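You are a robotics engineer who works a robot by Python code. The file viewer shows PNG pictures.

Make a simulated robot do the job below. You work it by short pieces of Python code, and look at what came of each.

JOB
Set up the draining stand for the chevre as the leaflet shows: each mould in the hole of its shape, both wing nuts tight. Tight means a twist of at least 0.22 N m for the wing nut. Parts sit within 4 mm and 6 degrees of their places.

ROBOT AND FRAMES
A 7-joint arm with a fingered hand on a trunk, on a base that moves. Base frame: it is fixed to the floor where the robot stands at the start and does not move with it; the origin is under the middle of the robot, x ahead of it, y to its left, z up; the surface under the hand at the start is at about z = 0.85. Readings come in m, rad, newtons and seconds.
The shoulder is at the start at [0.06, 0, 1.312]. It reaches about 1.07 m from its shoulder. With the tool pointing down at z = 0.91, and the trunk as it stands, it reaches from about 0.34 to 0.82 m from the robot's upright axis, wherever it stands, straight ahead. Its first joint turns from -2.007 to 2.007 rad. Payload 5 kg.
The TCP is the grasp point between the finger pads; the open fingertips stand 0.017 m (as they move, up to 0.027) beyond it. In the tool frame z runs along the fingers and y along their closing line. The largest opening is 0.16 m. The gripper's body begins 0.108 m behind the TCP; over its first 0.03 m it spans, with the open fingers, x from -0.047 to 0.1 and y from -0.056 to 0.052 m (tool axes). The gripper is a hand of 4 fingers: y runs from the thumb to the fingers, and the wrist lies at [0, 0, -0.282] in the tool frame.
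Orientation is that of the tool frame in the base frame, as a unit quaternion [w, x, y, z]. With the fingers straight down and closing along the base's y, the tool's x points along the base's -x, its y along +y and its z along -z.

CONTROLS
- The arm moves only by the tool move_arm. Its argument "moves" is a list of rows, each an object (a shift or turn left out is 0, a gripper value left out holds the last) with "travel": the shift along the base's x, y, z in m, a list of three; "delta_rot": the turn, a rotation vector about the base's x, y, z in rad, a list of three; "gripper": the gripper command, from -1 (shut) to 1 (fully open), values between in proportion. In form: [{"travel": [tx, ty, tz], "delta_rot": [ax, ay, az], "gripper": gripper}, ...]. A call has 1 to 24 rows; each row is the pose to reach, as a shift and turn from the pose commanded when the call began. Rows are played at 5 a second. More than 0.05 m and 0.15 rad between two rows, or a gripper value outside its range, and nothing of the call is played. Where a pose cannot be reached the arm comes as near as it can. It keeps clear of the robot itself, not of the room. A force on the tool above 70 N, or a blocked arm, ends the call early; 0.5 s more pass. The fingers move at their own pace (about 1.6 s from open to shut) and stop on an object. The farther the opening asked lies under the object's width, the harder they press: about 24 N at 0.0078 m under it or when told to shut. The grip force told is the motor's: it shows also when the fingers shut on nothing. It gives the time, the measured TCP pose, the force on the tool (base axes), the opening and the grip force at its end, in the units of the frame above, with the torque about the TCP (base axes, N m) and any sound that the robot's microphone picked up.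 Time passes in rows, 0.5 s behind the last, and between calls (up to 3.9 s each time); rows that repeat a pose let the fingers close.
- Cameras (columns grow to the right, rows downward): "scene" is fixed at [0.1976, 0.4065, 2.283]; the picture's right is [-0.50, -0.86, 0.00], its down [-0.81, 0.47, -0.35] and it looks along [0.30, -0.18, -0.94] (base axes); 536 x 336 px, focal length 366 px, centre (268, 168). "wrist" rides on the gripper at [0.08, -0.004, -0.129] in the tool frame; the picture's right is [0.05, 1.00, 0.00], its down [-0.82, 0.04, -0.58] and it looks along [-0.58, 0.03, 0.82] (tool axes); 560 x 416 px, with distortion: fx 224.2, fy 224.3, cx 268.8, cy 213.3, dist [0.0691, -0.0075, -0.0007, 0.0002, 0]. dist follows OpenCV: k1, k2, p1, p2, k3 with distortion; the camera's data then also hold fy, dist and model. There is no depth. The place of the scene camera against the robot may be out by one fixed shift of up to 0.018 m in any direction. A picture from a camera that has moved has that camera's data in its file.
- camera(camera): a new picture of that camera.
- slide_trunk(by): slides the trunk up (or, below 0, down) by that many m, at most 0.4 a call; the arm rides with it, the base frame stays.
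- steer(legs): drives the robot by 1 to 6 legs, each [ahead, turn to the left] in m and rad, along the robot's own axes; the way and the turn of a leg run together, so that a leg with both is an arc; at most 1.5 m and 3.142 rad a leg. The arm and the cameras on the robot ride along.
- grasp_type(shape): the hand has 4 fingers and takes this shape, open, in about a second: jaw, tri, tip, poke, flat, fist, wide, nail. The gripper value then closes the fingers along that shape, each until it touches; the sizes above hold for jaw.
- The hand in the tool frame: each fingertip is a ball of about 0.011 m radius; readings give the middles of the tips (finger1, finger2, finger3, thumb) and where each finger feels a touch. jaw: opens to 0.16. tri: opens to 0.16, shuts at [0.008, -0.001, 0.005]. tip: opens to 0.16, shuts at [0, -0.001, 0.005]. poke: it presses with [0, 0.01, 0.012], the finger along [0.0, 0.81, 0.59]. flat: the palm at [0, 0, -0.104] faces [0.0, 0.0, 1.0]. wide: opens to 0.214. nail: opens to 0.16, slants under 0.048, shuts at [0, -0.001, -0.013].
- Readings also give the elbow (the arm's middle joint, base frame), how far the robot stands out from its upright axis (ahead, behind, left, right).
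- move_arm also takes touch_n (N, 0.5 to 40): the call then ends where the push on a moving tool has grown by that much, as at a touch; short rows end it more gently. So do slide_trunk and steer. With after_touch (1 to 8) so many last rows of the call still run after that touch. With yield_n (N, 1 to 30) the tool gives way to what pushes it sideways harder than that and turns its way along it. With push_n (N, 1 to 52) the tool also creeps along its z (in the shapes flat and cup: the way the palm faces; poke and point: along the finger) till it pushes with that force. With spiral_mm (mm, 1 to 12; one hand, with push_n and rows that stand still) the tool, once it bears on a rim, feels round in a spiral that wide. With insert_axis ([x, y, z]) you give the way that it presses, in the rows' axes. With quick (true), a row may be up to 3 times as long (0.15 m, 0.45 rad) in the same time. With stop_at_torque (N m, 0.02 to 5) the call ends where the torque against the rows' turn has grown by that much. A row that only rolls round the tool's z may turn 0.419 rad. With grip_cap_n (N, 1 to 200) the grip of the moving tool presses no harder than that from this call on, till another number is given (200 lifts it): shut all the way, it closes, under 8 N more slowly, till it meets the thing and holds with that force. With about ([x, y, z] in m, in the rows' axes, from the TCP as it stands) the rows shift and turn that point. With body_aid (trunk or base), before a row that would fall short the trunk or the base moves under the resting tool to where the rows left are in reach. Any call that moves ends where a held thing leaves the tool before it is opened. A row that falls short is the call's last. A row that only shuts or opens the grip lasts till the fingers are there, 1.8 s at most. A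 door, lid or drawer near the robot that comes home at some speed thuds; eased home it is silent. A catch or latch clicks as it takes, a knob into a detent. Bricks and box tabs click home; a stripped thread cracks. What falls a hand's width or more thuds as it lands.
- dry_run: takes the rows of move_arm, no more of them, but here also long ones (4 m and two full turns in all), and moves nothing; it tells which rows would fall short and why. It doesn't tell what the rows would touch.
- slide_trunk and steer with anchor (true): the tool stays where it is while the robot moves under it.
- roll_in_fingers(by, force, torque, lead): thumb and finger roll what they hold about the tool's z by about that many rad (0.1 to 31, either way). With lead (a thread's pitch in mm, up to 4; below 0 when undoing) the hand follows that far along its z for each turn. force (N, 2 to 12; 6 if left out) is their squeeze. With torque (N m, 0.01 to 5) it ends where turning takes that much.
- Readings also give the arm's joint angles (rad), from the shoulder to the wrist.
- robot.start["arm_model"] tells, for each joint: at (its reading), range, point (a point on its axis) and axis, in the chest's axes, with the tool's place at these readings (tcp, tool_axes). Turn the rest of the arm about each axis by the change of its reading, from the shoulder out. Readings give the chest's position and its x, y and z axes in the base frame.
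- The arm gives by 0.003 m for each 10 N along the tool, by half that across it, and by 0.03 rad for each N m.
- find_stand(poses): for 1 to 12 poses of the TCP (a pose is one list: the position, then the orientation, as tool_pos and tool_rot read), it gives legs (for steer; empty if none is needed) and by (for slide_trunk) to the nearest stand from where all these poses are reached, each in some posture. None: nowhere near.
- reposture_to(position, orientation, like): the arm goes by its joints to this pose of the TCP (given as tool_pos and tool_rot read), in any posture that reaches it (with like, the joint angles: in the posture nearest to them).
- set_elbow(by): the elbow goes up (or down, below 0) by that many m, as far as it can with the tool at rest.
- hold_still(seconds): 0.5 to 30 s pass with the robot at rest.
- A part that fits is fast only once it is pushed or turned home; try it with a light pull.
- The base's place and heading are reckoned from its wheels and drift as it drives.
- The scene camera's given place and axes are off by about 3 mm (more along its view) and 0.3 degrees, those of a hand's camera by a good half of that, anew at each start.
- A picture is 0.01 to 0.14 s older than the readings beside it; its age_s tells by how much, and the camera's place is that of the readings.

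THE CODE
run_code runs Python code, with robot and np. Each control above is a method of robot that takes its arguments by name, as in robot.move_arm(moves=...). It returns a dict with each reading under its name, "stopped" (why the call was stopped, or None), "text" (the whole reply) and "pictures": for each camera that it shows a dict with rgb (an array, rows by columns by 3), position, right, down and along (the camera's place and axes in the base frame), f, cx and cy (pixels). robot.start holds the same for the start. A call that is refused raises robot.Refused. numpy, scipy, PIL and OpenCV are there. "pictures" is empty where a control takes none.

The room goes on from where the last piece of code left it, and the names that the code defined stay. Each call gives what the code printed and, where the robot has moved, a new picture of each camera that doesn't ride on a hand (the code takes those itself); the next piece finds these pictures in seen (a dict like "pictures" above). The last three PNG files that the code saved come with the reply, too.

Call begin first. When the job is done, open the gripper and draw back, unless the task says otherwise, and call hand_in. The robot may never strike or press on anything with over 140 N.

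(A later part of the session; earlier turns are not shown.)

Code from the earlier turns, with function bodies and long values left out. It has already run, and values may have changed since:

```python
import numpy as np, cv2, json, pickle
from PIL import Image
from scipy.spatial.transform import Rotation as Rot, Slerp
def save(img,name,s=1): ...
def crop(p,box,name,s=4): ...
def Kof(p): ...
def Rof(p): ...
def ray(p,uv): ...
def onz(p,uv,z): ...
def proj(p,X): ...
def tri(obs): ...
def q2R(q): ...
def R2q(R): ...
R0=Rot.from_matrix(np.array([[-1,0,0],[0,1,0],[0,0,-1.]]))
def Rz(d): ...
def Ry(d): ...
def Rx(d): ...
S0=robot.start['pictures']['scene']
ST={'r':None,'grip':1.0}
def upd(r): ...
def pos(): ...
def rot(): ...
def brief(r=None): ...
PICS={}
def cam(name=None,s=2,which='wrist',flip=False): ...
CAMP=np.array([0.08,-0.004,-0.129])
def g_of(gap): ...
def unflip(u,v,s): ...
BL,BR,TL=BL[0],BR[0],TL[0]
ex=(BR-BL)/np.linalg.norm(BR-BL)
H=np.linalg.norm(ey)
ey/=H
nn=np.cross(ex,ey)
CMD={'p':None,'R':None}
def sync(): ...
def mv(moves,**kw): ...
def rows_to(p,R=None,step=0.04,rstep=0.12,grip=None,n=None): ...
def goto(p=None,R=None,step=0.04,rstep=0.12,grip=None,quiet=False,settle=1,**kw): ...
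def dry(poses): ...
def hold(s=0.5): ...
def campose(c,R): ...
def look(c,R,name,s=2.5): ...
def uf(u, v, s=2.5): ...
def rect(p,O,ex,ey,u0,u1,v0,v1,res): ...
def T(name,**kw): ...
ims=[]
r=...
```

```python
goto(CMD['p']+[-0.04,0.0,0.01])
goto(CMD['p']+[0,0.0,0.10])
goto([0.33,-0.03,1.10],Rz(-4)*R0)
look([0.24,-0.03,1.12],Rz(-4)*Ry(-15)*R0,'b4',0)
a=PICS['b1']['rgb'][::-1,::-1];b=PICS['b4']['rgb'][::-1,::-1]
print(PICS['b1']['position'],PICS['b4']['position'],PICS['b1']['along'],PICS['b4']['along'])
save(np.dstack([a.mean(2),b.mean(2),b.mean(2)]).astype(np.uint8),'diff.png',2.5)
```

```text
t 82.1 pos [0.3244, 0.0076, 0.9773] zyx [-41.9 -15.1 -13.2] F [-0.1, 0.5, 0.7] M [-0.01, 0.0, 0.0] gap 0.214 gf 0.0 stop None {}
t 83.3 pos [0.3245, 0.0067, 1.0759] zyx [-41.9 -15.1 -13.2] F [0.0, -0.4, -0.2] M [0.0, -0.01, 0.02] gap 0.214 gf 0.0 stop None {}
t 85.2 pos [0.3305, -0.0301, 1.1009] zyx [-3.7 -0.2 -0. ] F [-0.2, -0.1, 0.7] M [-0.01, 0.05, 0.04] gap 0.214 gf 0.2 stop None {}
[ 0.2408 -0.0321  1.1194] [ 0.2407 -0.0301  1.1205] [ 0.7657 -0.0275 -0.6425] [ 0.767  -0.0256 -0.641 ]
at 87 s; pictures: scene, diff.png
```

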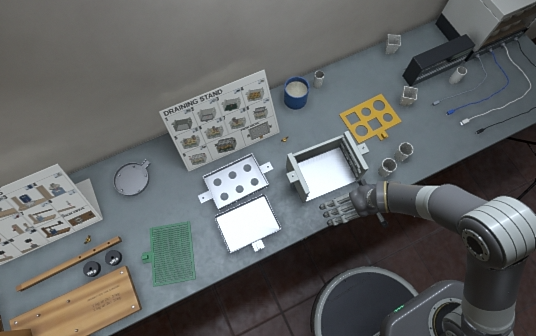

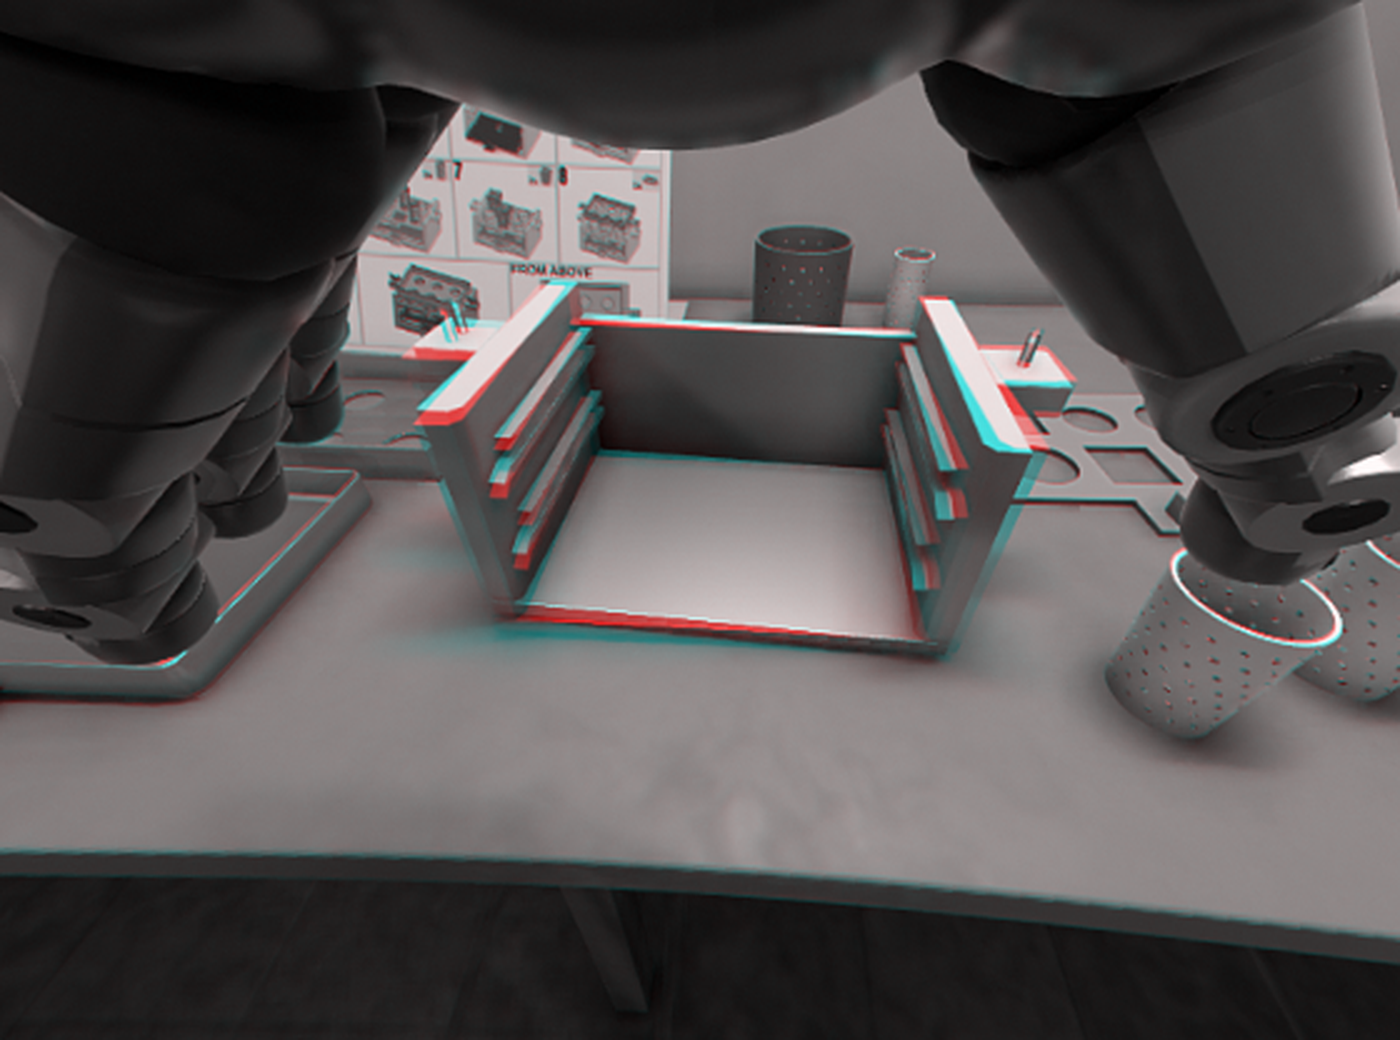

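```python
lib4=r'''
from PIL import ImageDraw
def fl(uv):
    uv=np.array(uv,float); return np.array([559,415])-uv
def zoom(p,box,s=8,tick=10,flip=True,segs=None,pts=None,gamma=1.0):
    # box in flipped 1x pixel coords; returns PIL image with ticks (pixel centres)
    img=p['rgb'][::-1,::-1] if flip else p['rgb']
    x0,y0,x1,y1=[int(v) for v in box]
    x0=max(0,x0);y0=max(0,y0);x1=min(img.shape[1],x1);y1=min(img.shape[0],y1)
    c=img[y0:y1,x0:x1].astype(float)
    if gamma!=1: c=255*(c/255)**gamma
    im=Image.fromarray(c.astype(np.uint8)).resize(((x1-x0)*s,(y1-y0)*s),Image.BICUBIC)
    d=ImageDraw.Draw(im)
    f=lambda u,v:((u-x0+0.5)*s-0.5,(v-y0+0.5)*s-0.5)
    if tick:
        for u in range((x0//tick+1)*tick,x1,tick):
            X=f(u,0)[0]; d.line([X,0,X,8],fill=(255,255,0)); d.text((X+2,8),str(u),fill=(255,255,0))
            for v in range((y0//tick+1)*tick,y1,tick):
                X,Y=f(u,v); d.point([X,Y],fill=(255,255,0)); d.point([X+1,Y],fill=(255,0,0))
        for v in range((y0//tick+1)*tick,y1,tick):
            Y=f(0,v)[1]; d.line([0,Y,8,Y],fill=(255,255,0)); d.text((10,Y-5),str(v),fill=(255,255,0))
    tf=(lambda a:fl(a)) if flip else (lambda a:a)
    if segs is not None:
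        for sg in segs:
            sg=np.array(sg,float)
            if len(sg)==2: sg=sg[0]+np.linspace(0,1,12)[:,None]*(sg[1]-sg[0])
            if ((sg-np.array(p['position']))@np.array(p['along'])).min()<0.02: continue
            uv=tf(proj(p,sg)); d.line([f(*q) for q in uv],fill=(255,0,255),width=1)
    if pts is not None:
        for q in tf(proj(p,np.array(pts).reshape(-1,3))):
            X,Y=f(*q); d.ellipse([X-3,Y-3,X+3,Y+3],outline=(255,0,0))
    return im
def sheet(ims,name,cols=None):
    cols=cols or len(ims)
    rows=[ims[i:i+cols] for i in range(0,len(ims),cols)]
    W=max(sum(i.width+4 for i in r) for r in rows);H=sum(max(i.height for i in r)+4 for r in rows)
    o=Image.new('RGB',(W,H));y=0
    for r in rows:
        x=0
        for i in r: o.paste(i,(x,y));x+=i.width+4
        y+=max(i.height for i in r)+4
    o.save(name)
def T1(name,**kw):
    X,res=tri([(PICS[k],fl(v)) for k,v in kw.items()])
    print(name,X,np.round(res,1).tolist()); return X
'''
open('/workdir/lib4.py','w').write(lib4);exec(lib4)
sheet([zoom(PICS['b1'],(155,105,245,260),7,gamma=.8),zoom(PICS['b1'],(345,110,435,268),7,gamma=.8)],'z1.png')
sheet([zoom(PICS['b2'],(155,120,245,272),7,gamma=.8),zoom(PICS['b2'],(345,125,435,280),7,gamma=.8)],'z2.png')
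sheet([zoom(PICS['a6'],(135,65,250,205),6,gamma=.8),zoom(PICS['b3'],(280,85,385,225),6,gamma=.8)],'z3.png')
```

```text
at 87 s; pictures: z1.png, z2.png, z3.png
```

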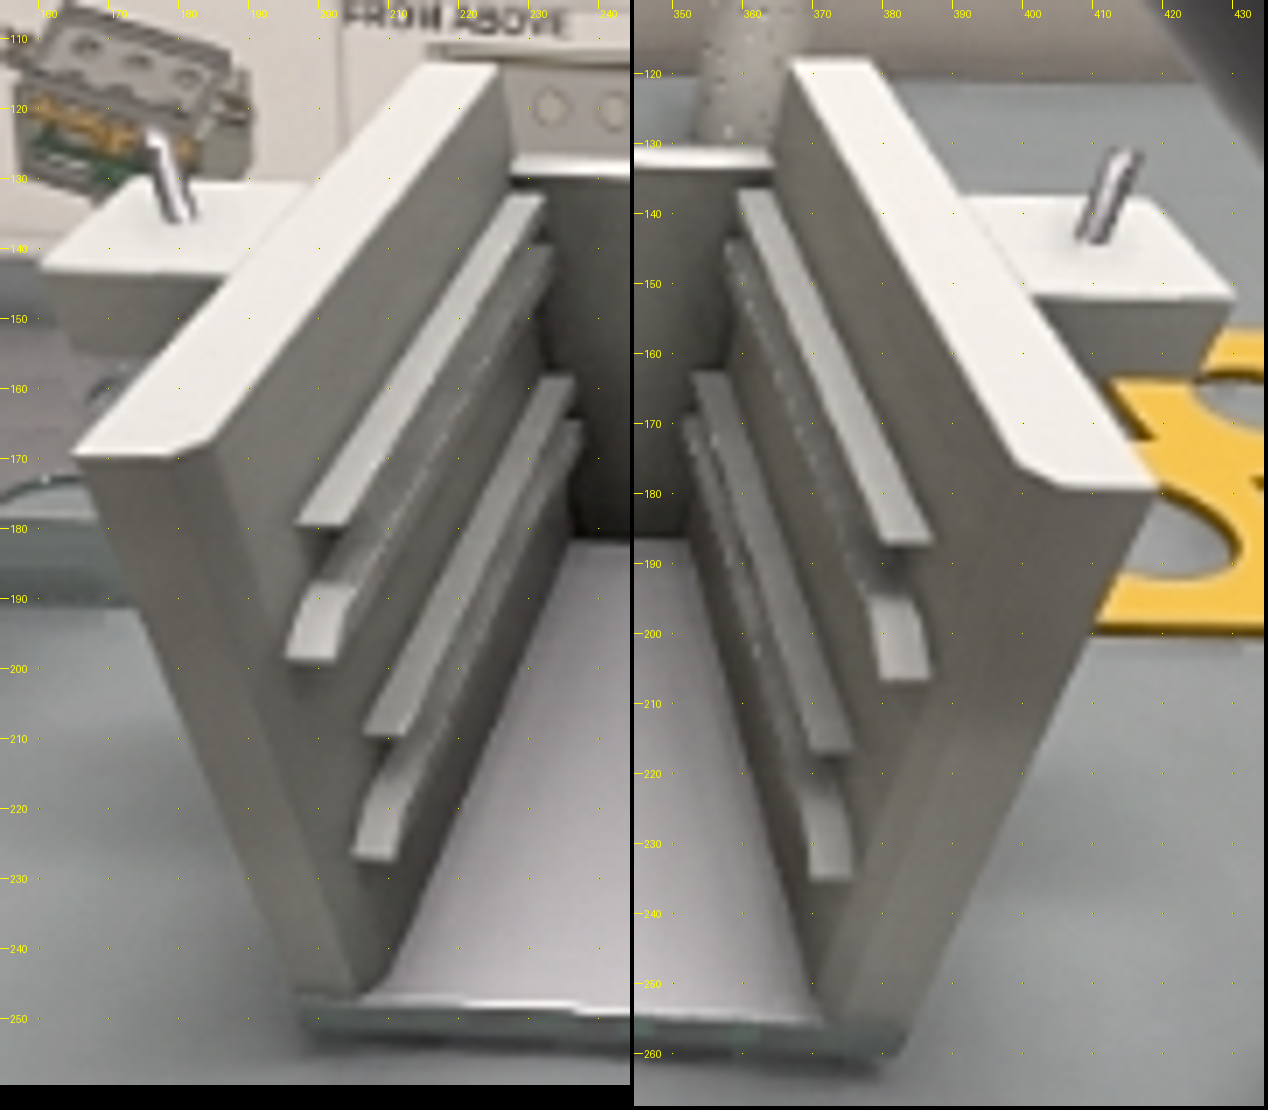

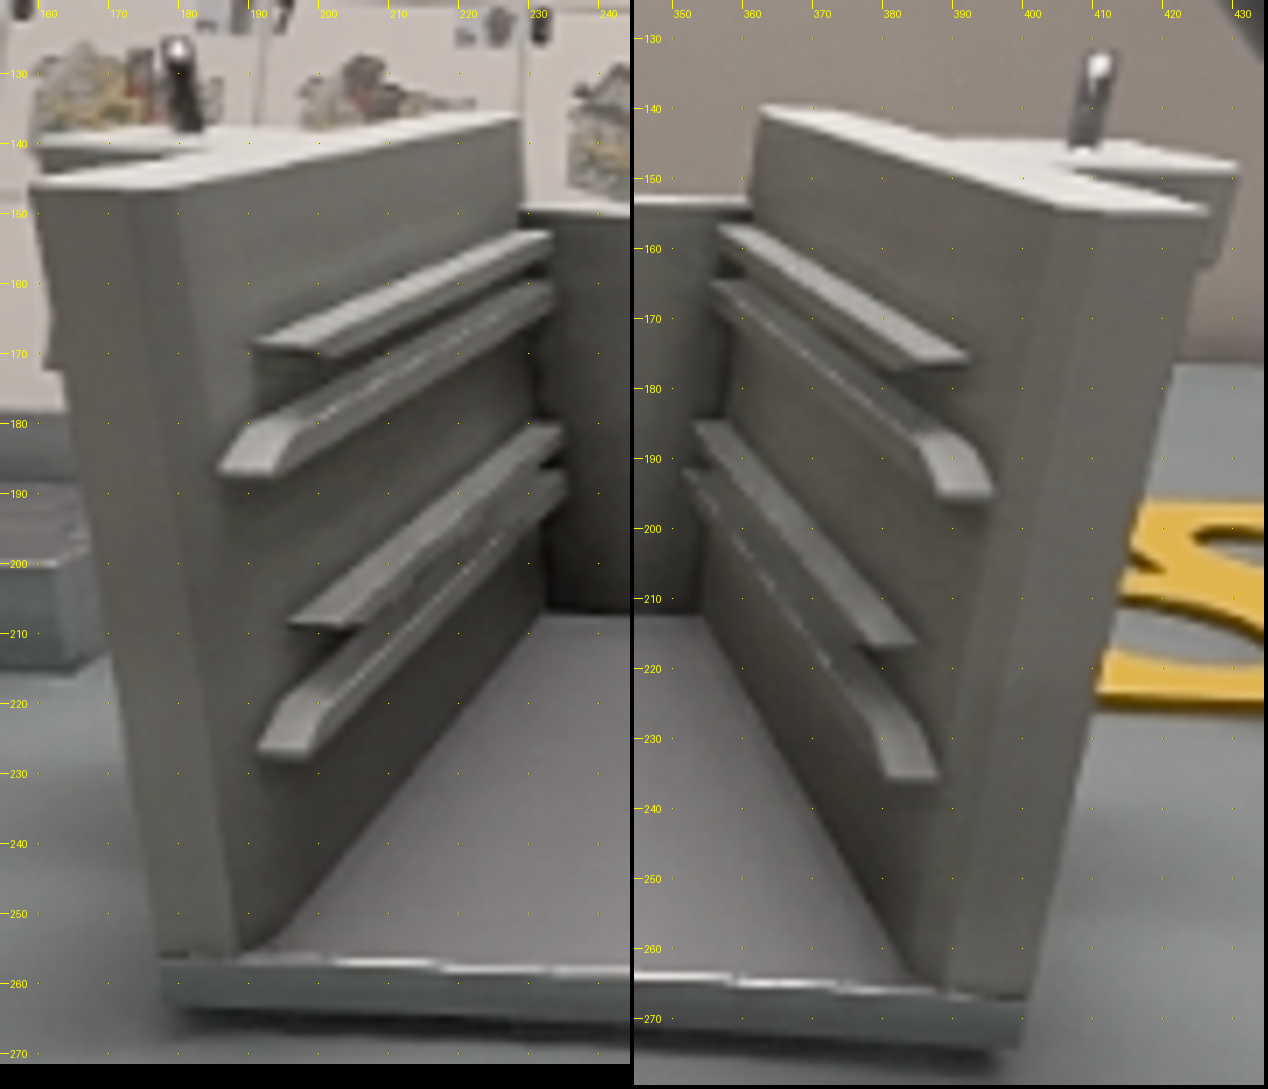

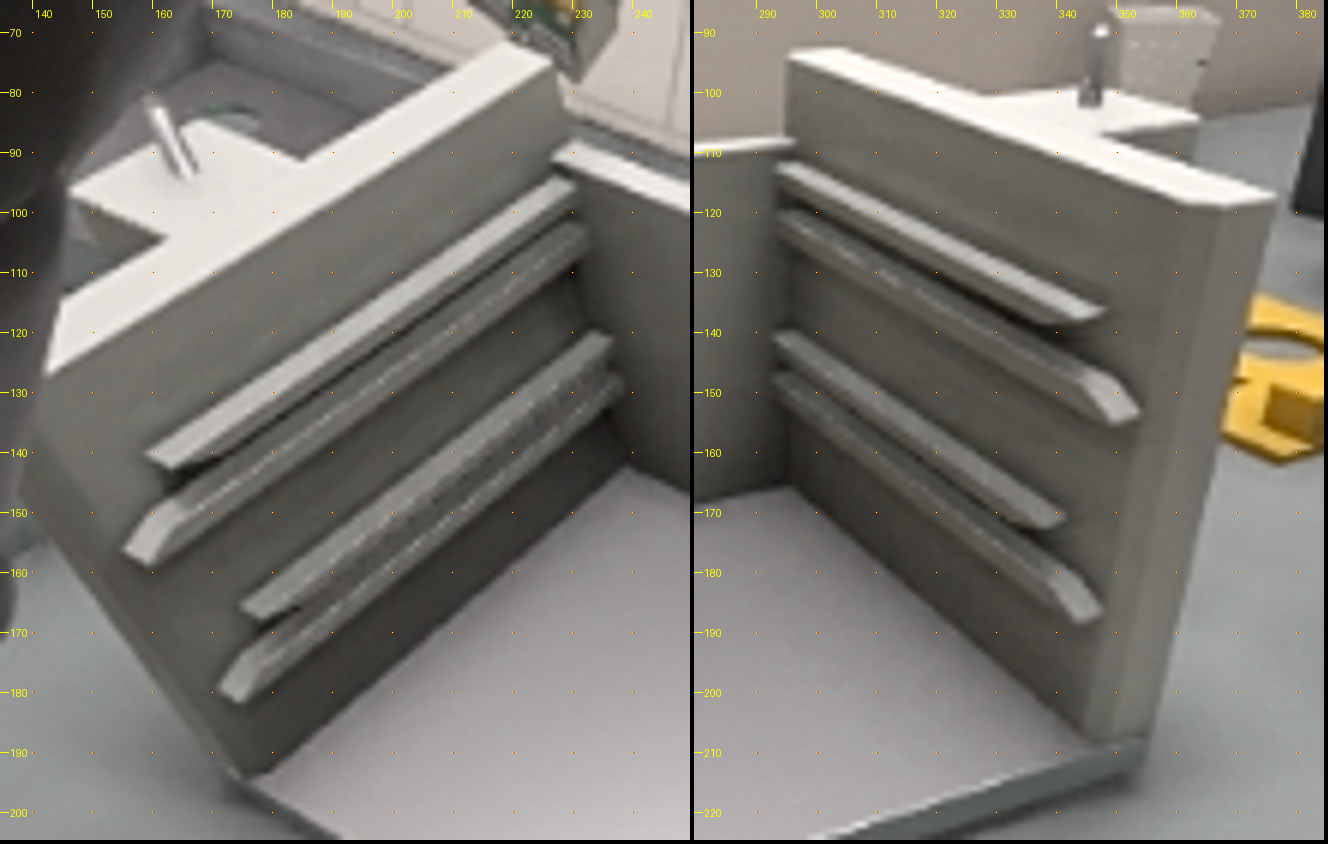

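```python
from scipy.optimize import least_squares
def zc(X,Y,box,s,off=0): return np.array([(X-off+0.5)/s-0.5+box[0],(Y+0.5)/s-0.5+box[1]])
OBS=[]
def add(pic,side,box,s,off,d):
    for k,v in d.items(): OBS.append((pic,k,side,fl(zc(*v,box,s,off))))
add('b1',1,(155,105),7,0,dict(TBO=(426,62),TBI=(499,64),TFO=(73,455),EFO=(40,267),EBO=(137,180),UGw=(295,525),UGi=(346,527),URw=(285,658),URi=(336,660),URkw=(312,582),URki=(358,586),LGw=(363,735),LGi=(405,738),LRw=(351,857),LRi=(393,860),FB=(573,538),FFO=(291,992),ST=(152,133)))
add('b1',-1,(345,110),7,634,dict(TBI=(789,60),TBO=(868,61),TFO=(1160,489),EFO=(1236,298),EBO=(1151,198),UGw=(932,543),UGi=(884,544),URw=(931,680),URi=(883,679),URkw=(913,597),URki=(868,597),LGw=(850,755),LGi=(814,754),LRw=(851,880),LRi=(811,879),FB=(689,539),FFO=(906,1027),ST=(1128,153)))
add('b2',1,(155,120),7,0,dict(TBI=(519,116),TFO=(29,185),UGw=(251,346),UGi=(322,347),URw=(218,473),URi=(277,475),URkw=(248,421),URki=(302,424),LGw=(287,623),LGi=(343,626),LRw=(257,753),LRi=(308,756),FB=(545,615),FFO=(158,954),ST=(180,40)))
add('b2',-1,(345,125),7,634,dict(TBI=(762,108),TFO=(1211,211),EFO=(1239,165),UGw=(970,358),UGi=(912,359),URw=(993,496),URi=(941,495),URkw=(966,441),URki=(917,440),LGw=(917,646),LGi=(868,646),LRw=(938,778),LRi=(889,777),FB=(701,617),FFO=(1027,995),ST=(1101,55)))
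add('a6',1,(135,65),6,0,dict(TBO=(503,40),TBI=(553,62),EFO=(69,190),EBO=(197,118),UGw=(144,456),UGi=(171,470),URw=(122,551),URi=(148,566),URkw=(151,507),LGw=(241,607),LGi=(263,619),LRw=(218,692),LRi=(238,703),FB=(628,466),ST=(152,103)))
add('b3',-1,(280,85),6,694,dict(TBI=(788,56),TBO=(843,48),TFO=(1277,196),EFO=(1200,118),UGw=(1106,312),UGi=(1079,320),URw=(1141,414),URi=(1115,425),URkw=(1103,367),URki=(1082,376),LGw=(1065,520),LGi=(1043,529),LRw=(1102,612),LRi=(1081,623),FB=(792,486),ST=(1101,26)))
add('b3',1,(0,0),2.5,0,dict(FFO=(401,676),URw=(379,488),URi=(402,486),LRw=(420,591),LRi=(443,586)))
add('a3',1,(0,0),2.5,0,dict(TBO=(602,328),TBI=(633,330),TFO=(528,640),ST=(519,456),FB=(663,450),EFO=(490,508)))
add('a3',-1,(0,0),2.5,0,dict(TBI=(1058,369),TBO=(1094,371),TFO=(1138,719),EFO=(1203,587)))
add('a4',1,(0,0),2.5,0,dict(TBO=(469,456),TBI=(505,459),TFO=(384,854),ST=(362,650),EFO=(338,690),EBO=(357,599)))
add('a4',-1,(0,0),2.5,0,dict(TBI=(988,511),TBO=(1028,515),TFO=(1030,945),ST=(1097,740),EFO=(1118,787),EBO=(1114,686)))
add('a5',-1,(0,0),2.5,0,dict(TFO=(119,945),ST=(244,684),EFO=(310,746),EBO=(350,635)))
add('a6',-1,(0,0),2.5,0,dict(TBI=(902,305),TBO=(934,316),TFO=(768,562),ST=(905,413),EBO=(952,429),EFO=(919,492)))
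P0=dict(D=.171,Wo=.262,Wi=.228,H=.99,ex0=-.025,ex1=.02,ey=.168,sx=-.003,sy=.148,sz=1.008,rw=.007,gx=-.06,rx=-.075,kx=-.065,ugz=.96,urz=.945,ukz=.95,lgz=.92,lrz=.90,lkz=.905,fz=.865,bx=.075)
def spt(k,s,P):
    P=type('o',(),P)
    w=P.Wi/2; i=w-P.rw
    d=dict(TBO=(P.D/2,P.Wo/2,P.H),TBI=(P.D/2,w,P.H),TFO=(-P.D/2,P.Wo/2,P.H),EFO=(P.ex0,P.ey,P.H),EBO=(P.ex1,P.ey,P.H),ST=(P.sx,P.sy,P.sz),
      UGw=(P.gx,w,P.ugz),UGi=(P.gx,i,P.ugz),URw=(P.rx,w,P.urz),URi=(P.rx,i,P.urz),URkw=(P.kx,w,P.ukz),URki=(P.kx,i,P.ukz),
      LGw=(P.gx,w,P.lgz),LGi=(P.gx,i,P.lgz),LRw=(P.rx,w,P.lrz),LRi=(P.rx,i,P.lrz),FB=(P.bx,w,P.fz),FFO=(-P.D/2,P.Wo/2,P.fz))[k]
    return np.array([d[0],d[1]*s,d[2]])
def corr(p,he):
    q=dict(p); Rm=Rof(p)
    q['position']=np.array(p['position'])+Rm@he[:3]
    Rn=Rm@Rot.from_rotvec(he[3:]).as_matrix()
    q['right'],q['down'],q['along']=Rn.T
    return q
keys=[k for k in P0 if k!='lkz']
grp=dict(a3=0,a4=0,a5=0,a6=0,b1=1,b2=1,b3=2)
def resid(x,show=False):
    P=dict(zip(keys,x[:len(keys)]));he=x[len(keys):len(keys)+6];ps=x[len(keys)+6:].reshape(3,3)
    C={k:corr(PICS[k],he) for k in grp}
    out=[]
    for pic,k,s,uv in OBS:
        g=ps[grp[pic]]
        X=Rz(g[2]).apply(spt(k,s,P))+[g[0],g[1],0]
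        e=proj(C[pic],X)-uv; out+=list(e)
        if show and np.abs(e).max()>1: print(pic,k,s,e)
    return np.r_[out,he[:3]/0.002*0.4,he[3:]/0.004*0.4]
x0=np.r_[[P0[k] for k in keys],np.zeros(6),[.519,-.0435,-4]*3]
sol=least_squares(resid,x0,loss='soft_l1',f_scale=0.6,x_scale='jac')
r=resid(sol.x,True);print('rms',np.sqrt((r**2).mean()))
SP=dict(zip(keys,np.round(sol.x[:len(keys)],4).tolist()));print(SP)
HE=sol.x[len(keys):len(keys)+6];print(HE);print(sol.x[-9:].reshape(3,3))
```

```text
b1 URkw -1 [-0.9737 -1.3304]
b1 URki -1 [-0.4349 -1.0486]
b1 LGw -1 [-1.0854  0.2675]
b2 UGi 1 [ 2.546  -0.0511]
b2 TFO -1 [ 0.5177 -1.0124]
b2 UGi -1 [-1.0148 -0.5421]
a6 URkw 1 [-1.4843  0.9274]
b3 URki -1 [ 1.2181 -0.0382]
b3 FFO 1 [ 1.3424 -0.0473]
b3 URi 1 [-1.5104  0.5953]
a3 FB 1 [1.2753 0.5273]
a3 EFO 1 [0.8811 1.3767]
a4 EBO 1 [-1.5029  0.2181]
a6 TBI -1 [1.2405 0.2799]
rms 0.4936781452739089
{'D': 0.1698, 'Wo': 0.2608, 'Wi': 0.2255, 'H': 0.9905, 'ex0': -0.0244, 'ex1': 0.0147, 'ey': 0.1653, 'sx': -0.005, 'sy': 0.1477, 'sz': 1.0078, 'rw': 0.008, 'gx': -0.063, 'rx': -0.0795, 'kx': -0.0658, 'ugz': 0.9642, 'urz': 0.9479, 'ukz': 0.953, 'lgz': 0.9155, 'lrz': 0.8993, 'fz': 0.8637, 'bx': 0.0751}
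[-0.0007  0.0023  0.0012  0.0029  0.0036 -0.0004]
[[ 0.5209 -0.0427 -3.9242]
 [ 0.5251 -0.0448 -4.0724]
 [ 0.5313 -0.0431 -7.8099]]
at 87 s; pictures: none, as the robot has not moved
```

```python
p=PICS['b4']
Rt=p['tool_R'].as_matrix()
CT=dict(p);CT['position']=Rt.T@(np.array(p['position'])-p['tool_pos'])
for k in('right','down','along'): CT[k]=Rt.T@np.array(p[k])
print({k:CT[k] for k in('position','right','down','along')})
CTc=corr(CT,HE)
def onx(uv,x):
    v=ray(CTc,fl(uv))[0];o=CTc['position'];return o+v*(x-o[0])/v[0]
print('gap12 thumb',onx((436,188),.013),onx((341,222),.011),'f2',onx((158,172),.013),onx((229,220),.011))
print('gap40 thumb',onx((440,184),.013),onx((361,222),.011),'f2',onx((147,172),.013),onx((205,216),.011))
print('wide thumb',onx((521,163),.013),onx((538,206),.011))
print('jaw open thumb',onx((559-98,415-233),.013),onx((559-111,415-190),.011),'f1',onx((559-496,415-191),.043),onx((559-457,415-154),.041))
```

```text
{'position': array([ 0.0801, -0.0049, -0.1277]), 'right': array([ 0.0523,  0.9987, -0.0023]), 'down': array([-0.8149,  0.0414, -0.578 ]), 'along': array([-0.5771,  0.032 ,  0.8159])}
gap12 thumb [ 0.013  -0.0638 -0.051 ] [ 0.011  -0.0306 -0.0153] f2 [ 0.013   0.0557 -0.0545] [ 0.011   0.0353 -0.0118]
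gap40 thumb [ 0.013  -0.064  -0.0536] [ 0.011  -0.0416 -0.0163] f2 [ 0.013   0.0606 -0.0541] [ 0.011   0.0485 -0.0153]
wide thumb [ 0.013  -0.0841 -0.0663] [ 0.011  -0.1134 -0.0383]
jaw open thumb [ 0.013  -0.0711 -0.0553] [ 0.011  -0.0871 -0.0178] f1 [ 0.043   0.0709 -0.061 ] [ 0.041   0.0874 -0.0202]
at 87 s; pictures: none, as the robot has not moved
```

```python
lib5=r'''
ZT=0.852
def hand_spheres(tips=None):
    tips=np.array(ST['r']['fingertips'] if tips is None else tips)
    S=[]
    for i,t in enumerate(tips):
        s=-1 if i==3 else 1
        y=t[1]*s
        if y<0.1:
            dj=np.array([t[0],s*np.interp(y,[0.011,0.017,0.031,0.091],[0.029,0.034,0.046,0.088]),t[2]-np.interp(y,[0.011,0.091],[0.018,0.024])])
            mj=np.array([t[0],s*np.interp(y,[0.011,0.091],[0.06,0.072]),-0.054])
        else:
            dj=np.array([t[0],s*(y-0.009),t[2]-0.024]); mj=np.array([t[0],s*0.085,-0.066])
        b=np.array([t[0],s*0.04,-0.115])
        for a,c,r0,r1 in((t,dj,0.011,0.013),(dj,mj,0.013,0.017),(mj,b,0.017,0.02)):
            for f in np.linspace(0,1,6): S.append(np.r_[a+(c-a)*f,r0+(r1-r0)*f])
    for x in(-0.025,0,0.025):
        for y in(-0.03,0,0.03):
            for z in(-0.13,-0.15): S.append([x,y,z,0.028])
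    S.append([0.082,0,-0.135,0.028]);S.append([0.06,0,-0.16,0.025])
    for z in np.arange(-0.18,-0.30,-0.03): S.append([0,0,z,0.055])
    return np.array(S)
WORLD={}
def box(name,c,half,yaw=0,R=None): WORLD[name]=('b',np.array(c,float),np.array(half,float),Rz(yaw) if R is None else R)
def cyl(name,xy,r,z0,z1): WORLD[name]=('c',np.array(xy,float),r,z0,z1)
def sdf(o,X):
    if o[0]=='b':
        q=np.abs(o[3].inv().apply(X-o[1]))-o[2]
        return np.linalg.norm(np.maximum(q,0),axis=1)+np.minimum(q.max(1),0)
    q=np.c_[np.linalg.norm(X[:,:2]-o[1],axis=1)-o[2],np.abs(X[:,2]-(o[3]+o[4])/2)-(o[4]-o[3])/2]
    return np.linalg.norm(np.maximum(q,0),axis=1)+np.minimum(q.max(1),0)
def clear(p,R,tips=None,skip=(),S=None):
    S=hand_spheres(tips) if S is None else S
    X=R.apply(S[:,:3])+p
    return {k:float((sdf(o,X)-S[:,3]).min()) for k,o in WORLD.items() if not any(k.startswith(s) for s in skip)}
def path_clear(p,R,p0=None,Ra=None,tips=None,skip=()):
    p0=CMD['p'] if p0 is None else np.array(p0);Ra=CMD['R'] if Ra is None else Ra
    rv=(R*Ra.inv()).as_rotvec();p=np.array(p,float)
    n=int(max(np.linalg.norm(p-p0)/0.008,np.linalg.norm(rv)/0.05,1))
    S=hand_spheres(tips);best=(9,None,0)
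    for f in np.linspace(0,1,n+1)[1:]:
        c=clear(p0+(p-p0)*f,Rot.from_rotvec(rv*f)*Ra,skip=skip,S=S)
        k=min(c,key=c.get)
        if c[k]<best[0]: best=(round(c[k],4),k,round(f,2))
    return best
class Unsafe(Exception): pass
def go(p=None,R=None,margin=0.015,skip=(),**kw):
    p=CMD['p'] if p is None else np.array(p,float); R=CMD['R'] if R is None else R
    b=path_clear(p,R,skip=skip)
    if b[0]<margin: raise Unsafe(str(b))
    r=goto(p,R,**kw)
    if r['stopped'] and 'touch_n' not in kw: raise Unsafe('stopped '+str(r['stopped']))
    return r
def cam(name=None,s=2.5,flip=True):
    r=robot.camera(camera='wrist'); raw=r['pictures']['wrist']
    raw['tool_pos']=pos(); raw['tool_R']=rot()
    p=corr(raw,HE); p['raw']=raw; p['tips']=ST['r']['fingertips']
    if name:
        PICS[name]=p
        if s: save(p['rgb'][::-1,::-1] if flip else p['rgb'],name+'.png',s)
    return p
def look(c,R,name,s=2.5,margin=0.02):
    go(campose(c,R),R,quiet=True,margin=margin)
    hold(0.5)
    return cam(name,s)
def aim(target,R,dist,off=(0,0)):
    # camera place such that target is at dist along optical axis (+ offsets in picture right/down)
    Rc=R.as_matrix()@Rof(CT)
    return np.array(target)-Rc@np.array([off[0],off[1],dist])
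def set_stand(x,y,yaw):
    global STAND
    STAND=np.array([x,y,yaw])
    for s,n in((1,'L'),(-1,'R')):
        box('stand'+n,S2W([0,s*(SP['Wo']+SP['Wi'])/4,(ZT+SP['H'])/2]),[SP['D']/2,(SP['Wo']-SP['Wi'])/4,(SP['H']-ZT)/2],yaw)
        box('standear'+n,S2W([-0.005,s*0.148,0.983]),[0.02,0.018,0.008],yaw)
        cyl('stud'+n,S2W([-0.005,s*SP['sy'],0])[:2],0.003,0.99,1.008)
        box('standrail'+n,S2W([0,s*0.109,0.932]),[0.078,0.004,0.033],yaw)
    box('standB',S2W([0.08,0,0.91]),[0.005,0.113,0.06],yaw)
    box('standF',S2W([0,0,0.858]),[0.085,0.13,0.006],yaw)
def S2W(X): return Rz(STAND[2]).apply(np.array(X,float))+[STAND[0],STAND[1],0]
def W2S(X): return Rz(-STAND[2]).apply(np.array(X,float)-[STAND[0],STAND[1],0])
'''
open('/workdir/lib5.py','w').write(lib5);exec(lib5)
for k in list(PICS):
    raw=PICS[k]
    if 'raw' not in raw:
        PICS[k]=corr(raw,HE);PICS[k]['raw']=raw
set_stand(0.5313,-0.0431,-7.8)
box('table',[0.65,0,ZT-0.02],[0.325,2,0.02],-4.3)
box('wall',[1.08,0,1.3],[0.1,2,0.6],-4.3)
box('leaflet',(BL+BR)/2+ey*H/2-nn*0.01,[0.215,0.15,0.01],R=Rot.from_matrix(np.array([ex,ey,nn]).T))
print(T('mA rim',a3=(1287,785),a4=(1187,942),a5=(492,955),a6=(972,795)))
print(T('mB rim',a5=(737,900),a6=(1302,902)))
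print(T('sqA',a5=(1078,482),b3=(1005,257)))
print(T('slimA',b1=(914,251),b3=(650,243)))
print(T('blue',b1=(803,237),b3=(546,236)))
print(T('sqB',b3=(896,218),a5=(1078,482)) is None)
for k,v in dict(m2=(1182,115),m3=(1230,275),m4=(1385,210),m1=(957,222),m5=(1217,447),m6=(1166,494)).items(): print(k,onz(S0,np.array(v)/3,0.935))
for k,v in dict(c1=(1240,172),c2=(1400,102),c3=(1424,133),c4=(1256,203),b1=(1208,226),b2=(1228,258)).items(): print(k,onz(S0,np.array(v)/3,0.95 if k[0]=='c' else 0.85))
```

```text
mA rim [ 0.4061 -0.2656  0.9303] [[0.3, 0.6], [-0.7, -0.8], [-1.0, -0.7], [1.5, 1.3]]
[ 0.4061 -0.2656  0.9303]
mB rim [ 0.4281 -0.3651  0.9321] [[-1.0, -1.5], [2.2, 2.5]]
[ 0.4281 -0.3651  0.9321]
sqA [ 0.6295 -0.5364  0.931 ] [[1.2, 1.6], [-1.0, -0.1]]
[ 0.6295 -0.5364  0.931 ]
slimA [ 0.9056 -0.2574  0.9292] [[-0.0, -0.1], [0.1, 0.1]]
[ 0.9056 -0.2574  0.9292]
blue [ 0.8834 -0.1294  0.9495] [[-0.1, -0.3], [0.2, 0.3]]
[ 0.8834 -0.1294  0.9495]
sqB [ 0.6513 -0.4693  0.9734] [[-25.5, 1.3], [42.2, 33.6]]
False
m2 [ 0.8922 -0.6605  0.935 ]
m3 [ 0.6323 -0.5487  0.935 ]
m4 [ 0.6059 -0.8123  0.935 ]
m1 [ 0.9029 -0.2618  0.935 ]
m5 [ 0.4289 -0.3677  0.935 ]
m6 [ 0.409  -0.2681  0.935 ]
c1 [ 0.7591 -0.6594  0.95  ]
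c2 [ 0.7387 -0.9466  0.95  ]
c3 [ 0.6769 -0.9393  0.95  ]
c4 [ 0.7045 -0.6456  0.95  ]
b1 [ 0.7464 -0.6341  0.85  ]
b2 [ 0.6851 -0.6249  0.85  ]
at 87 s; pictures: none, as the robot has not moved
```

```python
MOULD=dict(bigA=(0.409,-0.267),bigB=(0.431,-0.367),sqA=(0.630,-0.537),slimA=(0.906,-0.258),sqB=(0.89,-0.655),slimB=(0.604,-0.805))
for k,v in MOULD.items(): cyl('m_'+k,v,0.036 if 'sq' in k else 0.029,ZT,0.933)
cyl('blue',(0.883,-0.129),0.052,ZT,0.952)
box('control',[0.72,-0.79,0.91],[0.04,0.16,0.06],-4.3)
box('cave',[0.82,-1.15,1.05],[0.18,0.2,0.2],-4.3)
box('lid',[0.674,0.286,0.867],[0.076,0.112,0.015],-2.5)
box('tray',[0.505,0.315,0.864],[0.078,0.11,0.012],-8)
c0=S2W([0,0,0.97])
go([0.40,-0.04,1.12],Rz(-8)*R0)
views=[(-8,10,0.27,(0,-0.07)),(-50,10,0.29,(0,-0.07)),(-95,15,0.29,(0,-0.06)),(35,10,0.29,(0,-0.07)),(80,15,0.29,(0,-0.06)),(-8,-10,0.30,(0,-0.05)),(-8,25,0.25,(0,-0.03))]
for i,(yw,tl,d,off) in enumerate(views):
    R=Rz(yw)*Ry(tl)*R0
    c=aim(c0,R,d,off)
    print(i,campose(c,R),path_clear(campose(c,R),R))
    look(c,R,'c%d'%i,0)
    print(ST['r']['joint angles'])
save(np.vstack([np.hstack([PICS['c%d'%i]['rgb'][::-1,::-1] for i in (0,1,2)]),np.hstack([PICS['c%d'%i]['rgb'][::-1,::-1] for i in (3,4,5)])]),'cal.png')
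```

```text
t 87.9 pos [0.3989, -0.038, 1.1195] zyx [-8.   0.1  0.1] F [-0.4, 0.1, -0.3] M [-0.02, 0.02, -0.02] gap 0.214 gf 0.0 stop None {}
0 [ 0.5354 -0.0455  1.103 ] (0.0996, 'studL', np.float64(1.0))
[-0.096, 0.885, -0.305, 1.201, -0.19, 1.51, -2.091]
1 [ 0.5268 -0.0415  1.1211] (0.1014, 'studL', np.float64(0.07))
[-0.152, 0.829, -0.45, 1.304, 0.033, 1.478, -1.504]
2 [ 0.5285 -0.0425  1.1174] (0.1341, 'standL', np.float64(0.07))
[-0.204, 0.798, -0.593, 1.452, 0.358, 1.368, -0.916]
3 [ 0.5293 -0.0474  1.1211] (0.1121, 'studL', np.float64(0.8))
[-0.073, 0.806, -0.171, 1.269, -0.393, 1.438, -2.656]
4 [ 0.534  -0.0439  1.1174] (0.1254, 'standL', np.float64(0.27))
[0.148, 0.771, 0.298, 1.388, -0.885, 1.333, -3.018]
5 [ 0.4548 -0.0359  1.1034] (0.1096, 'standL', np.float64(0.55))
[0.192, 0.466, 0.161, 1.923, -0.335, 0.682, -1.536]
6 [ 0.5338 -0.0463  1.0705] (0.0666, 'studL', np.float64(1.0))
[0.117, 1.159, 0.087, 0.777, -0.716, 2.018, -2.159]
at 108 s; pictures: scene, cal.png
```

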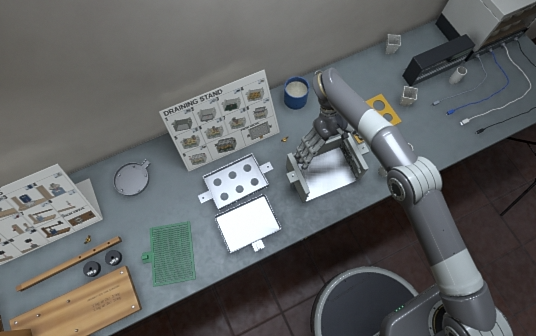

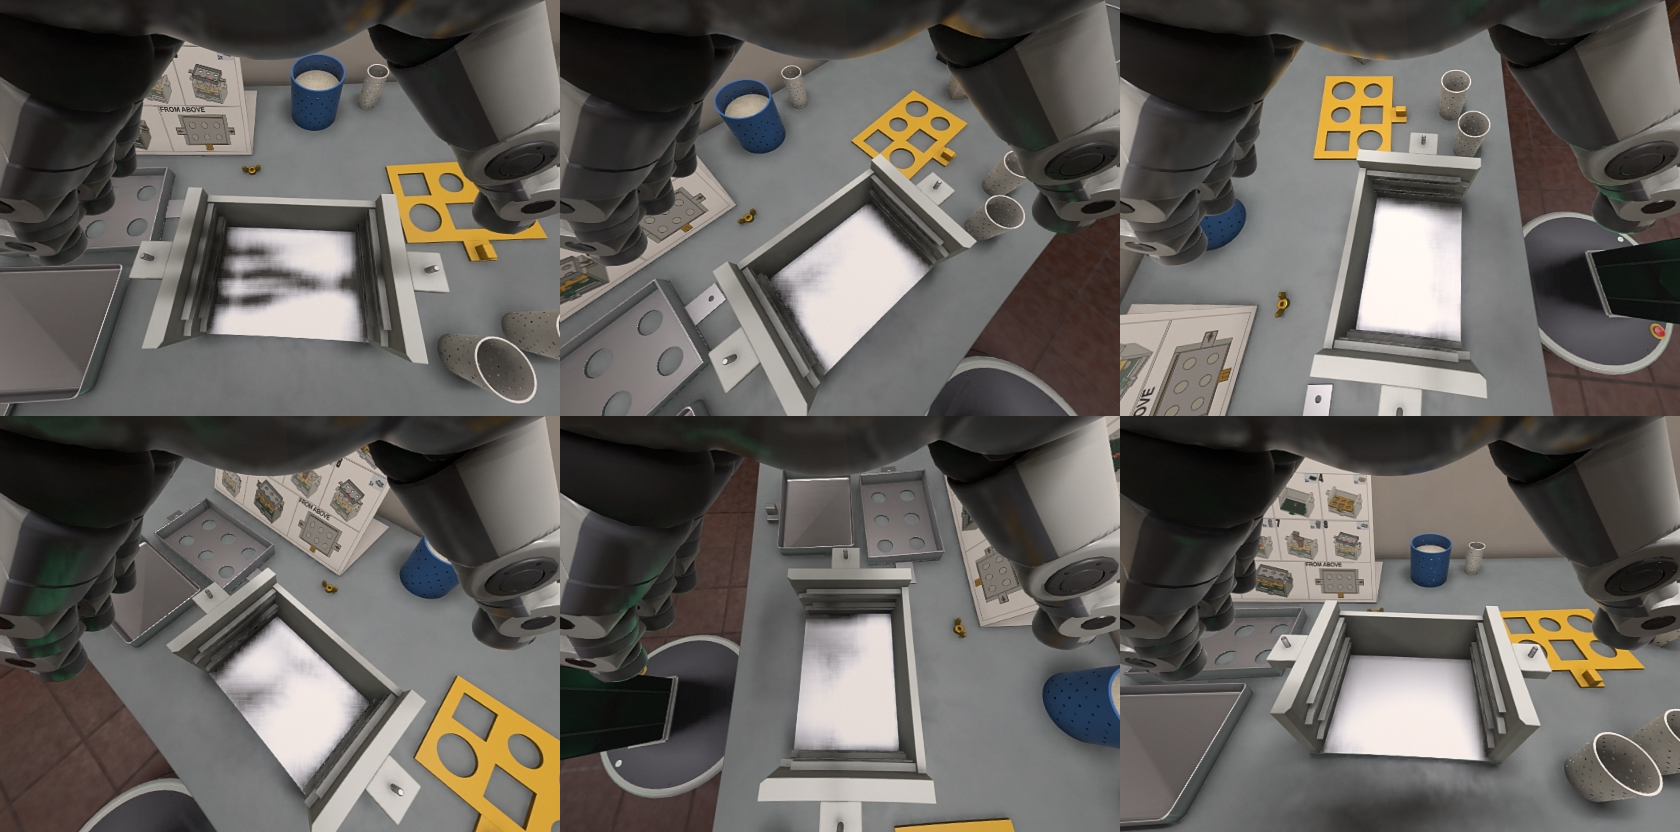

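```python
lib6=r'''
from scipy.ndimage import map_coordinates, gaussian_filter
from scipy.optimize import least_squares
def handmask_ok(p,X,infl=0.004,S=None):
    S=hand_spheres(p['tips']) if S is None else S
    S=S[np.linalg.norm(S[:,:3]-CAMP,axis=1)>S[:,3]+infl+0.004]
    C=p['tool_R'].apply(S[:,:3])+p['tool_pos'];o=np.array(p['position'])
    d=X-o;L=np.linalg.norm(d,axis=1);d=d/L[:,None]
    t=np.clip(d@(C-o).T,0,L[:,None])
    dist=np.linalg.norm(o+d[:,None,:]*t[...,None]-C[None],axis=2)
    return (dist>S[:,3]+infl).all(1)
def occl_ok(p,X,names,eps=0.0015):
    o=np.array(p['position']);ok=np.ones(len(X),bool)
    fs=np.arange(0.004,0.25,0.003)
    d=o-X;d/=np.linalg.norm(d,axis=1,keepdims=True)
    Q=(X[:,None,:]+d[:,None,:]*fs[None,:,None]).reshape(-1,3)
    for k in names:
        ok&=(sdf(WORLD[k],Q).reshape(len(X),-1)>-eps*0.3).all(1)
    return ok
def chan(p,kind):
    key='ch_'+kind
    if key not in p:
        a=p['rgb'].astype(float)
        g={'gray':lambda:a.mean(2),'yellow':lambda:a[...,0]-a[...,2],'green':lambda:2*(a[...,1]-a[...,0]),'red':lambda:a[...,0]}[kind]()
        p[key]=gaussian_filter(g,0.5)
    return p[key]
def find_edges(p,X,Tn,kind='gray',rng=3,pol=None,Nin=None,thr=6):
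    # X: points, Tn: tangents, Nin: 3D direction to the bright side (for polarity)
    uv=proj(p,X);t=proj(p,X+Tn*0.001)-uv;t/=np.linalg.norm(t,axis=1,keepdims=True)+1e-9
    n=np.c_[-t[:,1],t[:,0]]
    if Nin is not None:
        n*=np.sign(((proj(p,X+Nin*0.001)-uv)*n).sum(1))[:,None]
    ss=np.arange(-rng-0.5,rng+0.51,0.25);g=chan(p,kind)
    prof=0
    for a in(-0.8,0,0.8):
        Q=uv[:,None,:]+n[:,None,:]*ss[None,:,None]+t[:,None,:]*a
        prof=prof+map_coordinates(g,[Q[...,1],Q[...,0]],order=3,mode='nearest')/3
    d=prof[:,4:]-prof[:,:-4];sm=ss[2:-2]
    if Nin is None: d=np.abs(d)
    w=d*np.exp(-(sm/(rng*1.5))**2)
    i=w.argmax(1);ar=np.arange(len(X))
    for _ in range(3):
        i=np.clip(i,1,d.shape[1]-2)
        i=i+(d[ar,i+1]>d[ar,i])*1-(d[ar,i-1]>d[ar,i])*1
    ok=(i>0)&(i<d.shape[1]-1);i=np.clip(i,1,d.shape[1]-2)
    a,b,c=d[ar,i-1],d[ar,i],d[ar,i+1]
    s=sm[i]+0.25*np.clip(0.5*(a-c)/(a-2*b+c-1e-9),-1,1)
    H_,W_=g.shape
    ok&=(b>thr)&(uv[:,0]>4)&(uv[:,0]<W_-5)&(uv[:,1]>4)&(uv[:,1]<H_-5)&(((X-p['position'])@p['along'])>0.03)
    return uv+n*s[:,None],n,ok
def seg(a,b,nin,n=None,ends=0.08):
    a=np.array(a,float);b=np.array(b,float)
    f=np.linspace(ends,1-ends,n or 10)[:,None]
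    t=(b-a)/np.linalg.norm(b-a)
    return np.c_[a+(b-a)*f,np.tile(t,(len(f),1)),np.tile(np.array(nin,float),(len(f),1))]
def circ(c,r,n=24,inward=True):
    a=np.linspace(0,2*np.pi,n,endpoint=False);e=np.c_[np.cos(a),np.sin(a),0*a]
    return np.c_[np.array(c)+r*e,np.c_[-e[:,1],e[:,0],0*a],-e if inward else e]
def xf(E,R,t):
    return np.c_[R.apply(E[:,:3])+t,R.apply(E[:,3:6]),R.apply(E[:,6:9])]
def edgefit(model,P,free,pics,kind='gray',rngs=(5,3,2),occl=(),polar=True,he=False,verbose=True,thr=6,infl=0.004,prior=None):
    # model(P)-> Nx9 array in the base frame
    P=dict(P);h=HE.copy()
    for rng in rngs:
        E=model(P);data=[]
        for k in pics:
            p=PICS[k] if not he else corr(PICS[k]['raw'],h)
            if he: p['tips']=PICS[k]['tips']
            uv,n,ok=find_edges(p,E[:,:3],E[:,3:6],kind,rng,Nin=E[:,6:9] if polar else None,thr=thr)
            ok&=handmask_ok(p,E[:,:3],infl)
            if occl: ok&=occl_ok(p,E[:,:3],occl)
            data.append((k,uv[ok],n[ok],ok))
        def res(x,split=False):
            Q=dict(P);Q.update(zip(free,x));E=model(Q);out=[]
            for k,uv,n,ok in data:
                if not ok.any(): out.append(np.zeros(0));continue
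                p=PICS[k] if not he else corr(PICS[k]['raw'],x[len(free):])
                out.append(((proj(p,E[ok,:3])-uv)*n).sum(1))
            if split: return out
            if he: out.append(x[len(free):]/np.array([.002]*3+[.004]*3))
            if prior: out.append(np.array([(Q[k]-v[0])/v[1] for k,v in prior.items()]))
            return np.concatenate(out)
        x0=np.r_[[P[k] for k in free],h if he else []]
        s=least_squares(res,x0,loss='cauchy',f_scale=max(0.4,rng/5),x_scale='jac')
        P.update(zip(free,s.x.tolist()))
        if he: h=s.x[len(free):]
    if verbose:
        print({k:round(P[k],4) for k in free},h if he else '')
        print('  ',[(k,len(r),round(float(np.median(np.abs(r))),2) if len(r) else None) for k,r in zip(pics,res(s.x,True))])
    return (P,h) if he else P
def stand_model(P):
    o=type('o',(),P);L=[]
    for s in(1,-1):
        L+=[seg([-o.D/2+0.006,s*o.Wi/2,o.H],[o.D/2,s*o.Wi/2,o.H],[0,s,0],24),
            seg([-o.D/2,s*o.Wo/2,o.H],[o.ex0,s*o.Wo/2,o.H],[0,-s,0],10),seg([o.ex1,s*o.Wo/2,o.H],[o.D/2,s*o.Wo/2,o.H],[0,-s,0],10),
            seg([o.D/2,s*o.Wi/2,o.H],[o.D/2,s*o.Wo/2,o.H],[-1,0,0],6,.2),seg([-o.D/2,s*(o.Wi/2+.005),o.H],[-o.D/2,s*o.Wo/2,o.H],[1,0,0],6,.2),
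            seg([o.ex0,s*o.Wo/2,o.H],[o.ex0,s*o.ey,o.H],[1,0,0],8,.15),seg([o.ex1,s*o.Wo/2,o.H],[o.ex1,s*o.ey,o.H],[-1,0,0],8,.15),seg([o.ex0,s*o.ey,o.H],[o.ex1,s*o.ey,o.H],[0,-s,0],8,.12)]
    L+=[seg([o.bx,-.1,o.bz],[o.bx,.1,o.bz],[1,0,0],20),seg([o.bx2,-.1,o.bz],[o.bx2,.1,o.bz],[-1,0,0],20)]
    return xf(np.vstack(L),Rz(o.yaw),[o.x,o.y,P.get('dz',0)])
def show_model(E,k,box=(0,0,560,416),s=2,gamma=1.0):
    im=zoom(PICS[k],box,s,tick=0,gamma=gamma);d=ImageDraw.Draw(im)
    x0=max(0,int(box[0]));y0=max(0,int(box[1]))
    for u,v in fl(proj(PICS[k],E[:,:3])):
        X=(u-x0+.5)*s-.5;Y=(v-y0+.5)*s-.5;d.ellipse([X-1,Y-1,X+1,Y+1],fill=(255,0,255))
    return im
def around(k,X,r=0.03,s=6,**kw):
    p=PICS[k];uv=fl(proj(p,X));w=r*224/((np.array(X)-p['position'])@p['along'])
    return (uv[0]-w,uv[1]-w,uv[0]+w,uv[1]+w)
'''
open('/workdir/lib6.py','w').write(lib6);exec(lib6)
SP.update(x=0.5313,y=-0.0431,yaw=-7.8,bz=0.97,bx2=0.085)
cs=['c%d'%i for i in range(7)]+['b4']
PICS['b4']['tips']=PICS['c0']['tips']
Pn,h=edgefit(stand_model,SP,['x','y','yaw','D','Wo','Wi','H','ex0','ex1','ey','bx','bx2','bz'],cs,he=True,occl=('standL','standR'))
sheet([show_model(stand_model(Pn),'c0',(110,160,470,390),3)],'z1.png')
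```

```text
{'x': 0.53, 'y': -0.0443, 'yaw': -8.043, 'D': 0.1694, 'Wo': 0.2599, 'Wi': 0.2248, 'H': 0.9928, 'ex0': -0.0246, 'ex1': 0.0144, 'ey': 0.1646, 'bx': 0.075, 'bx2': 0.0847, 'bz': 0.9721} [ 0.0002  0.0028 -0.0001  0.0012 -0.007   0.0058]
   [('c0', 199, 0.2), ('c1', 192, 0.71), ('c2', 185, 0.1), ('c3', 190, 0.33), ('c4', 184, 0.18), ('c5', 200, 0.34), ('c6', 134, 1.47), ('b4', 199, 0.16)]
at 108 s; pictures: z1.png
```

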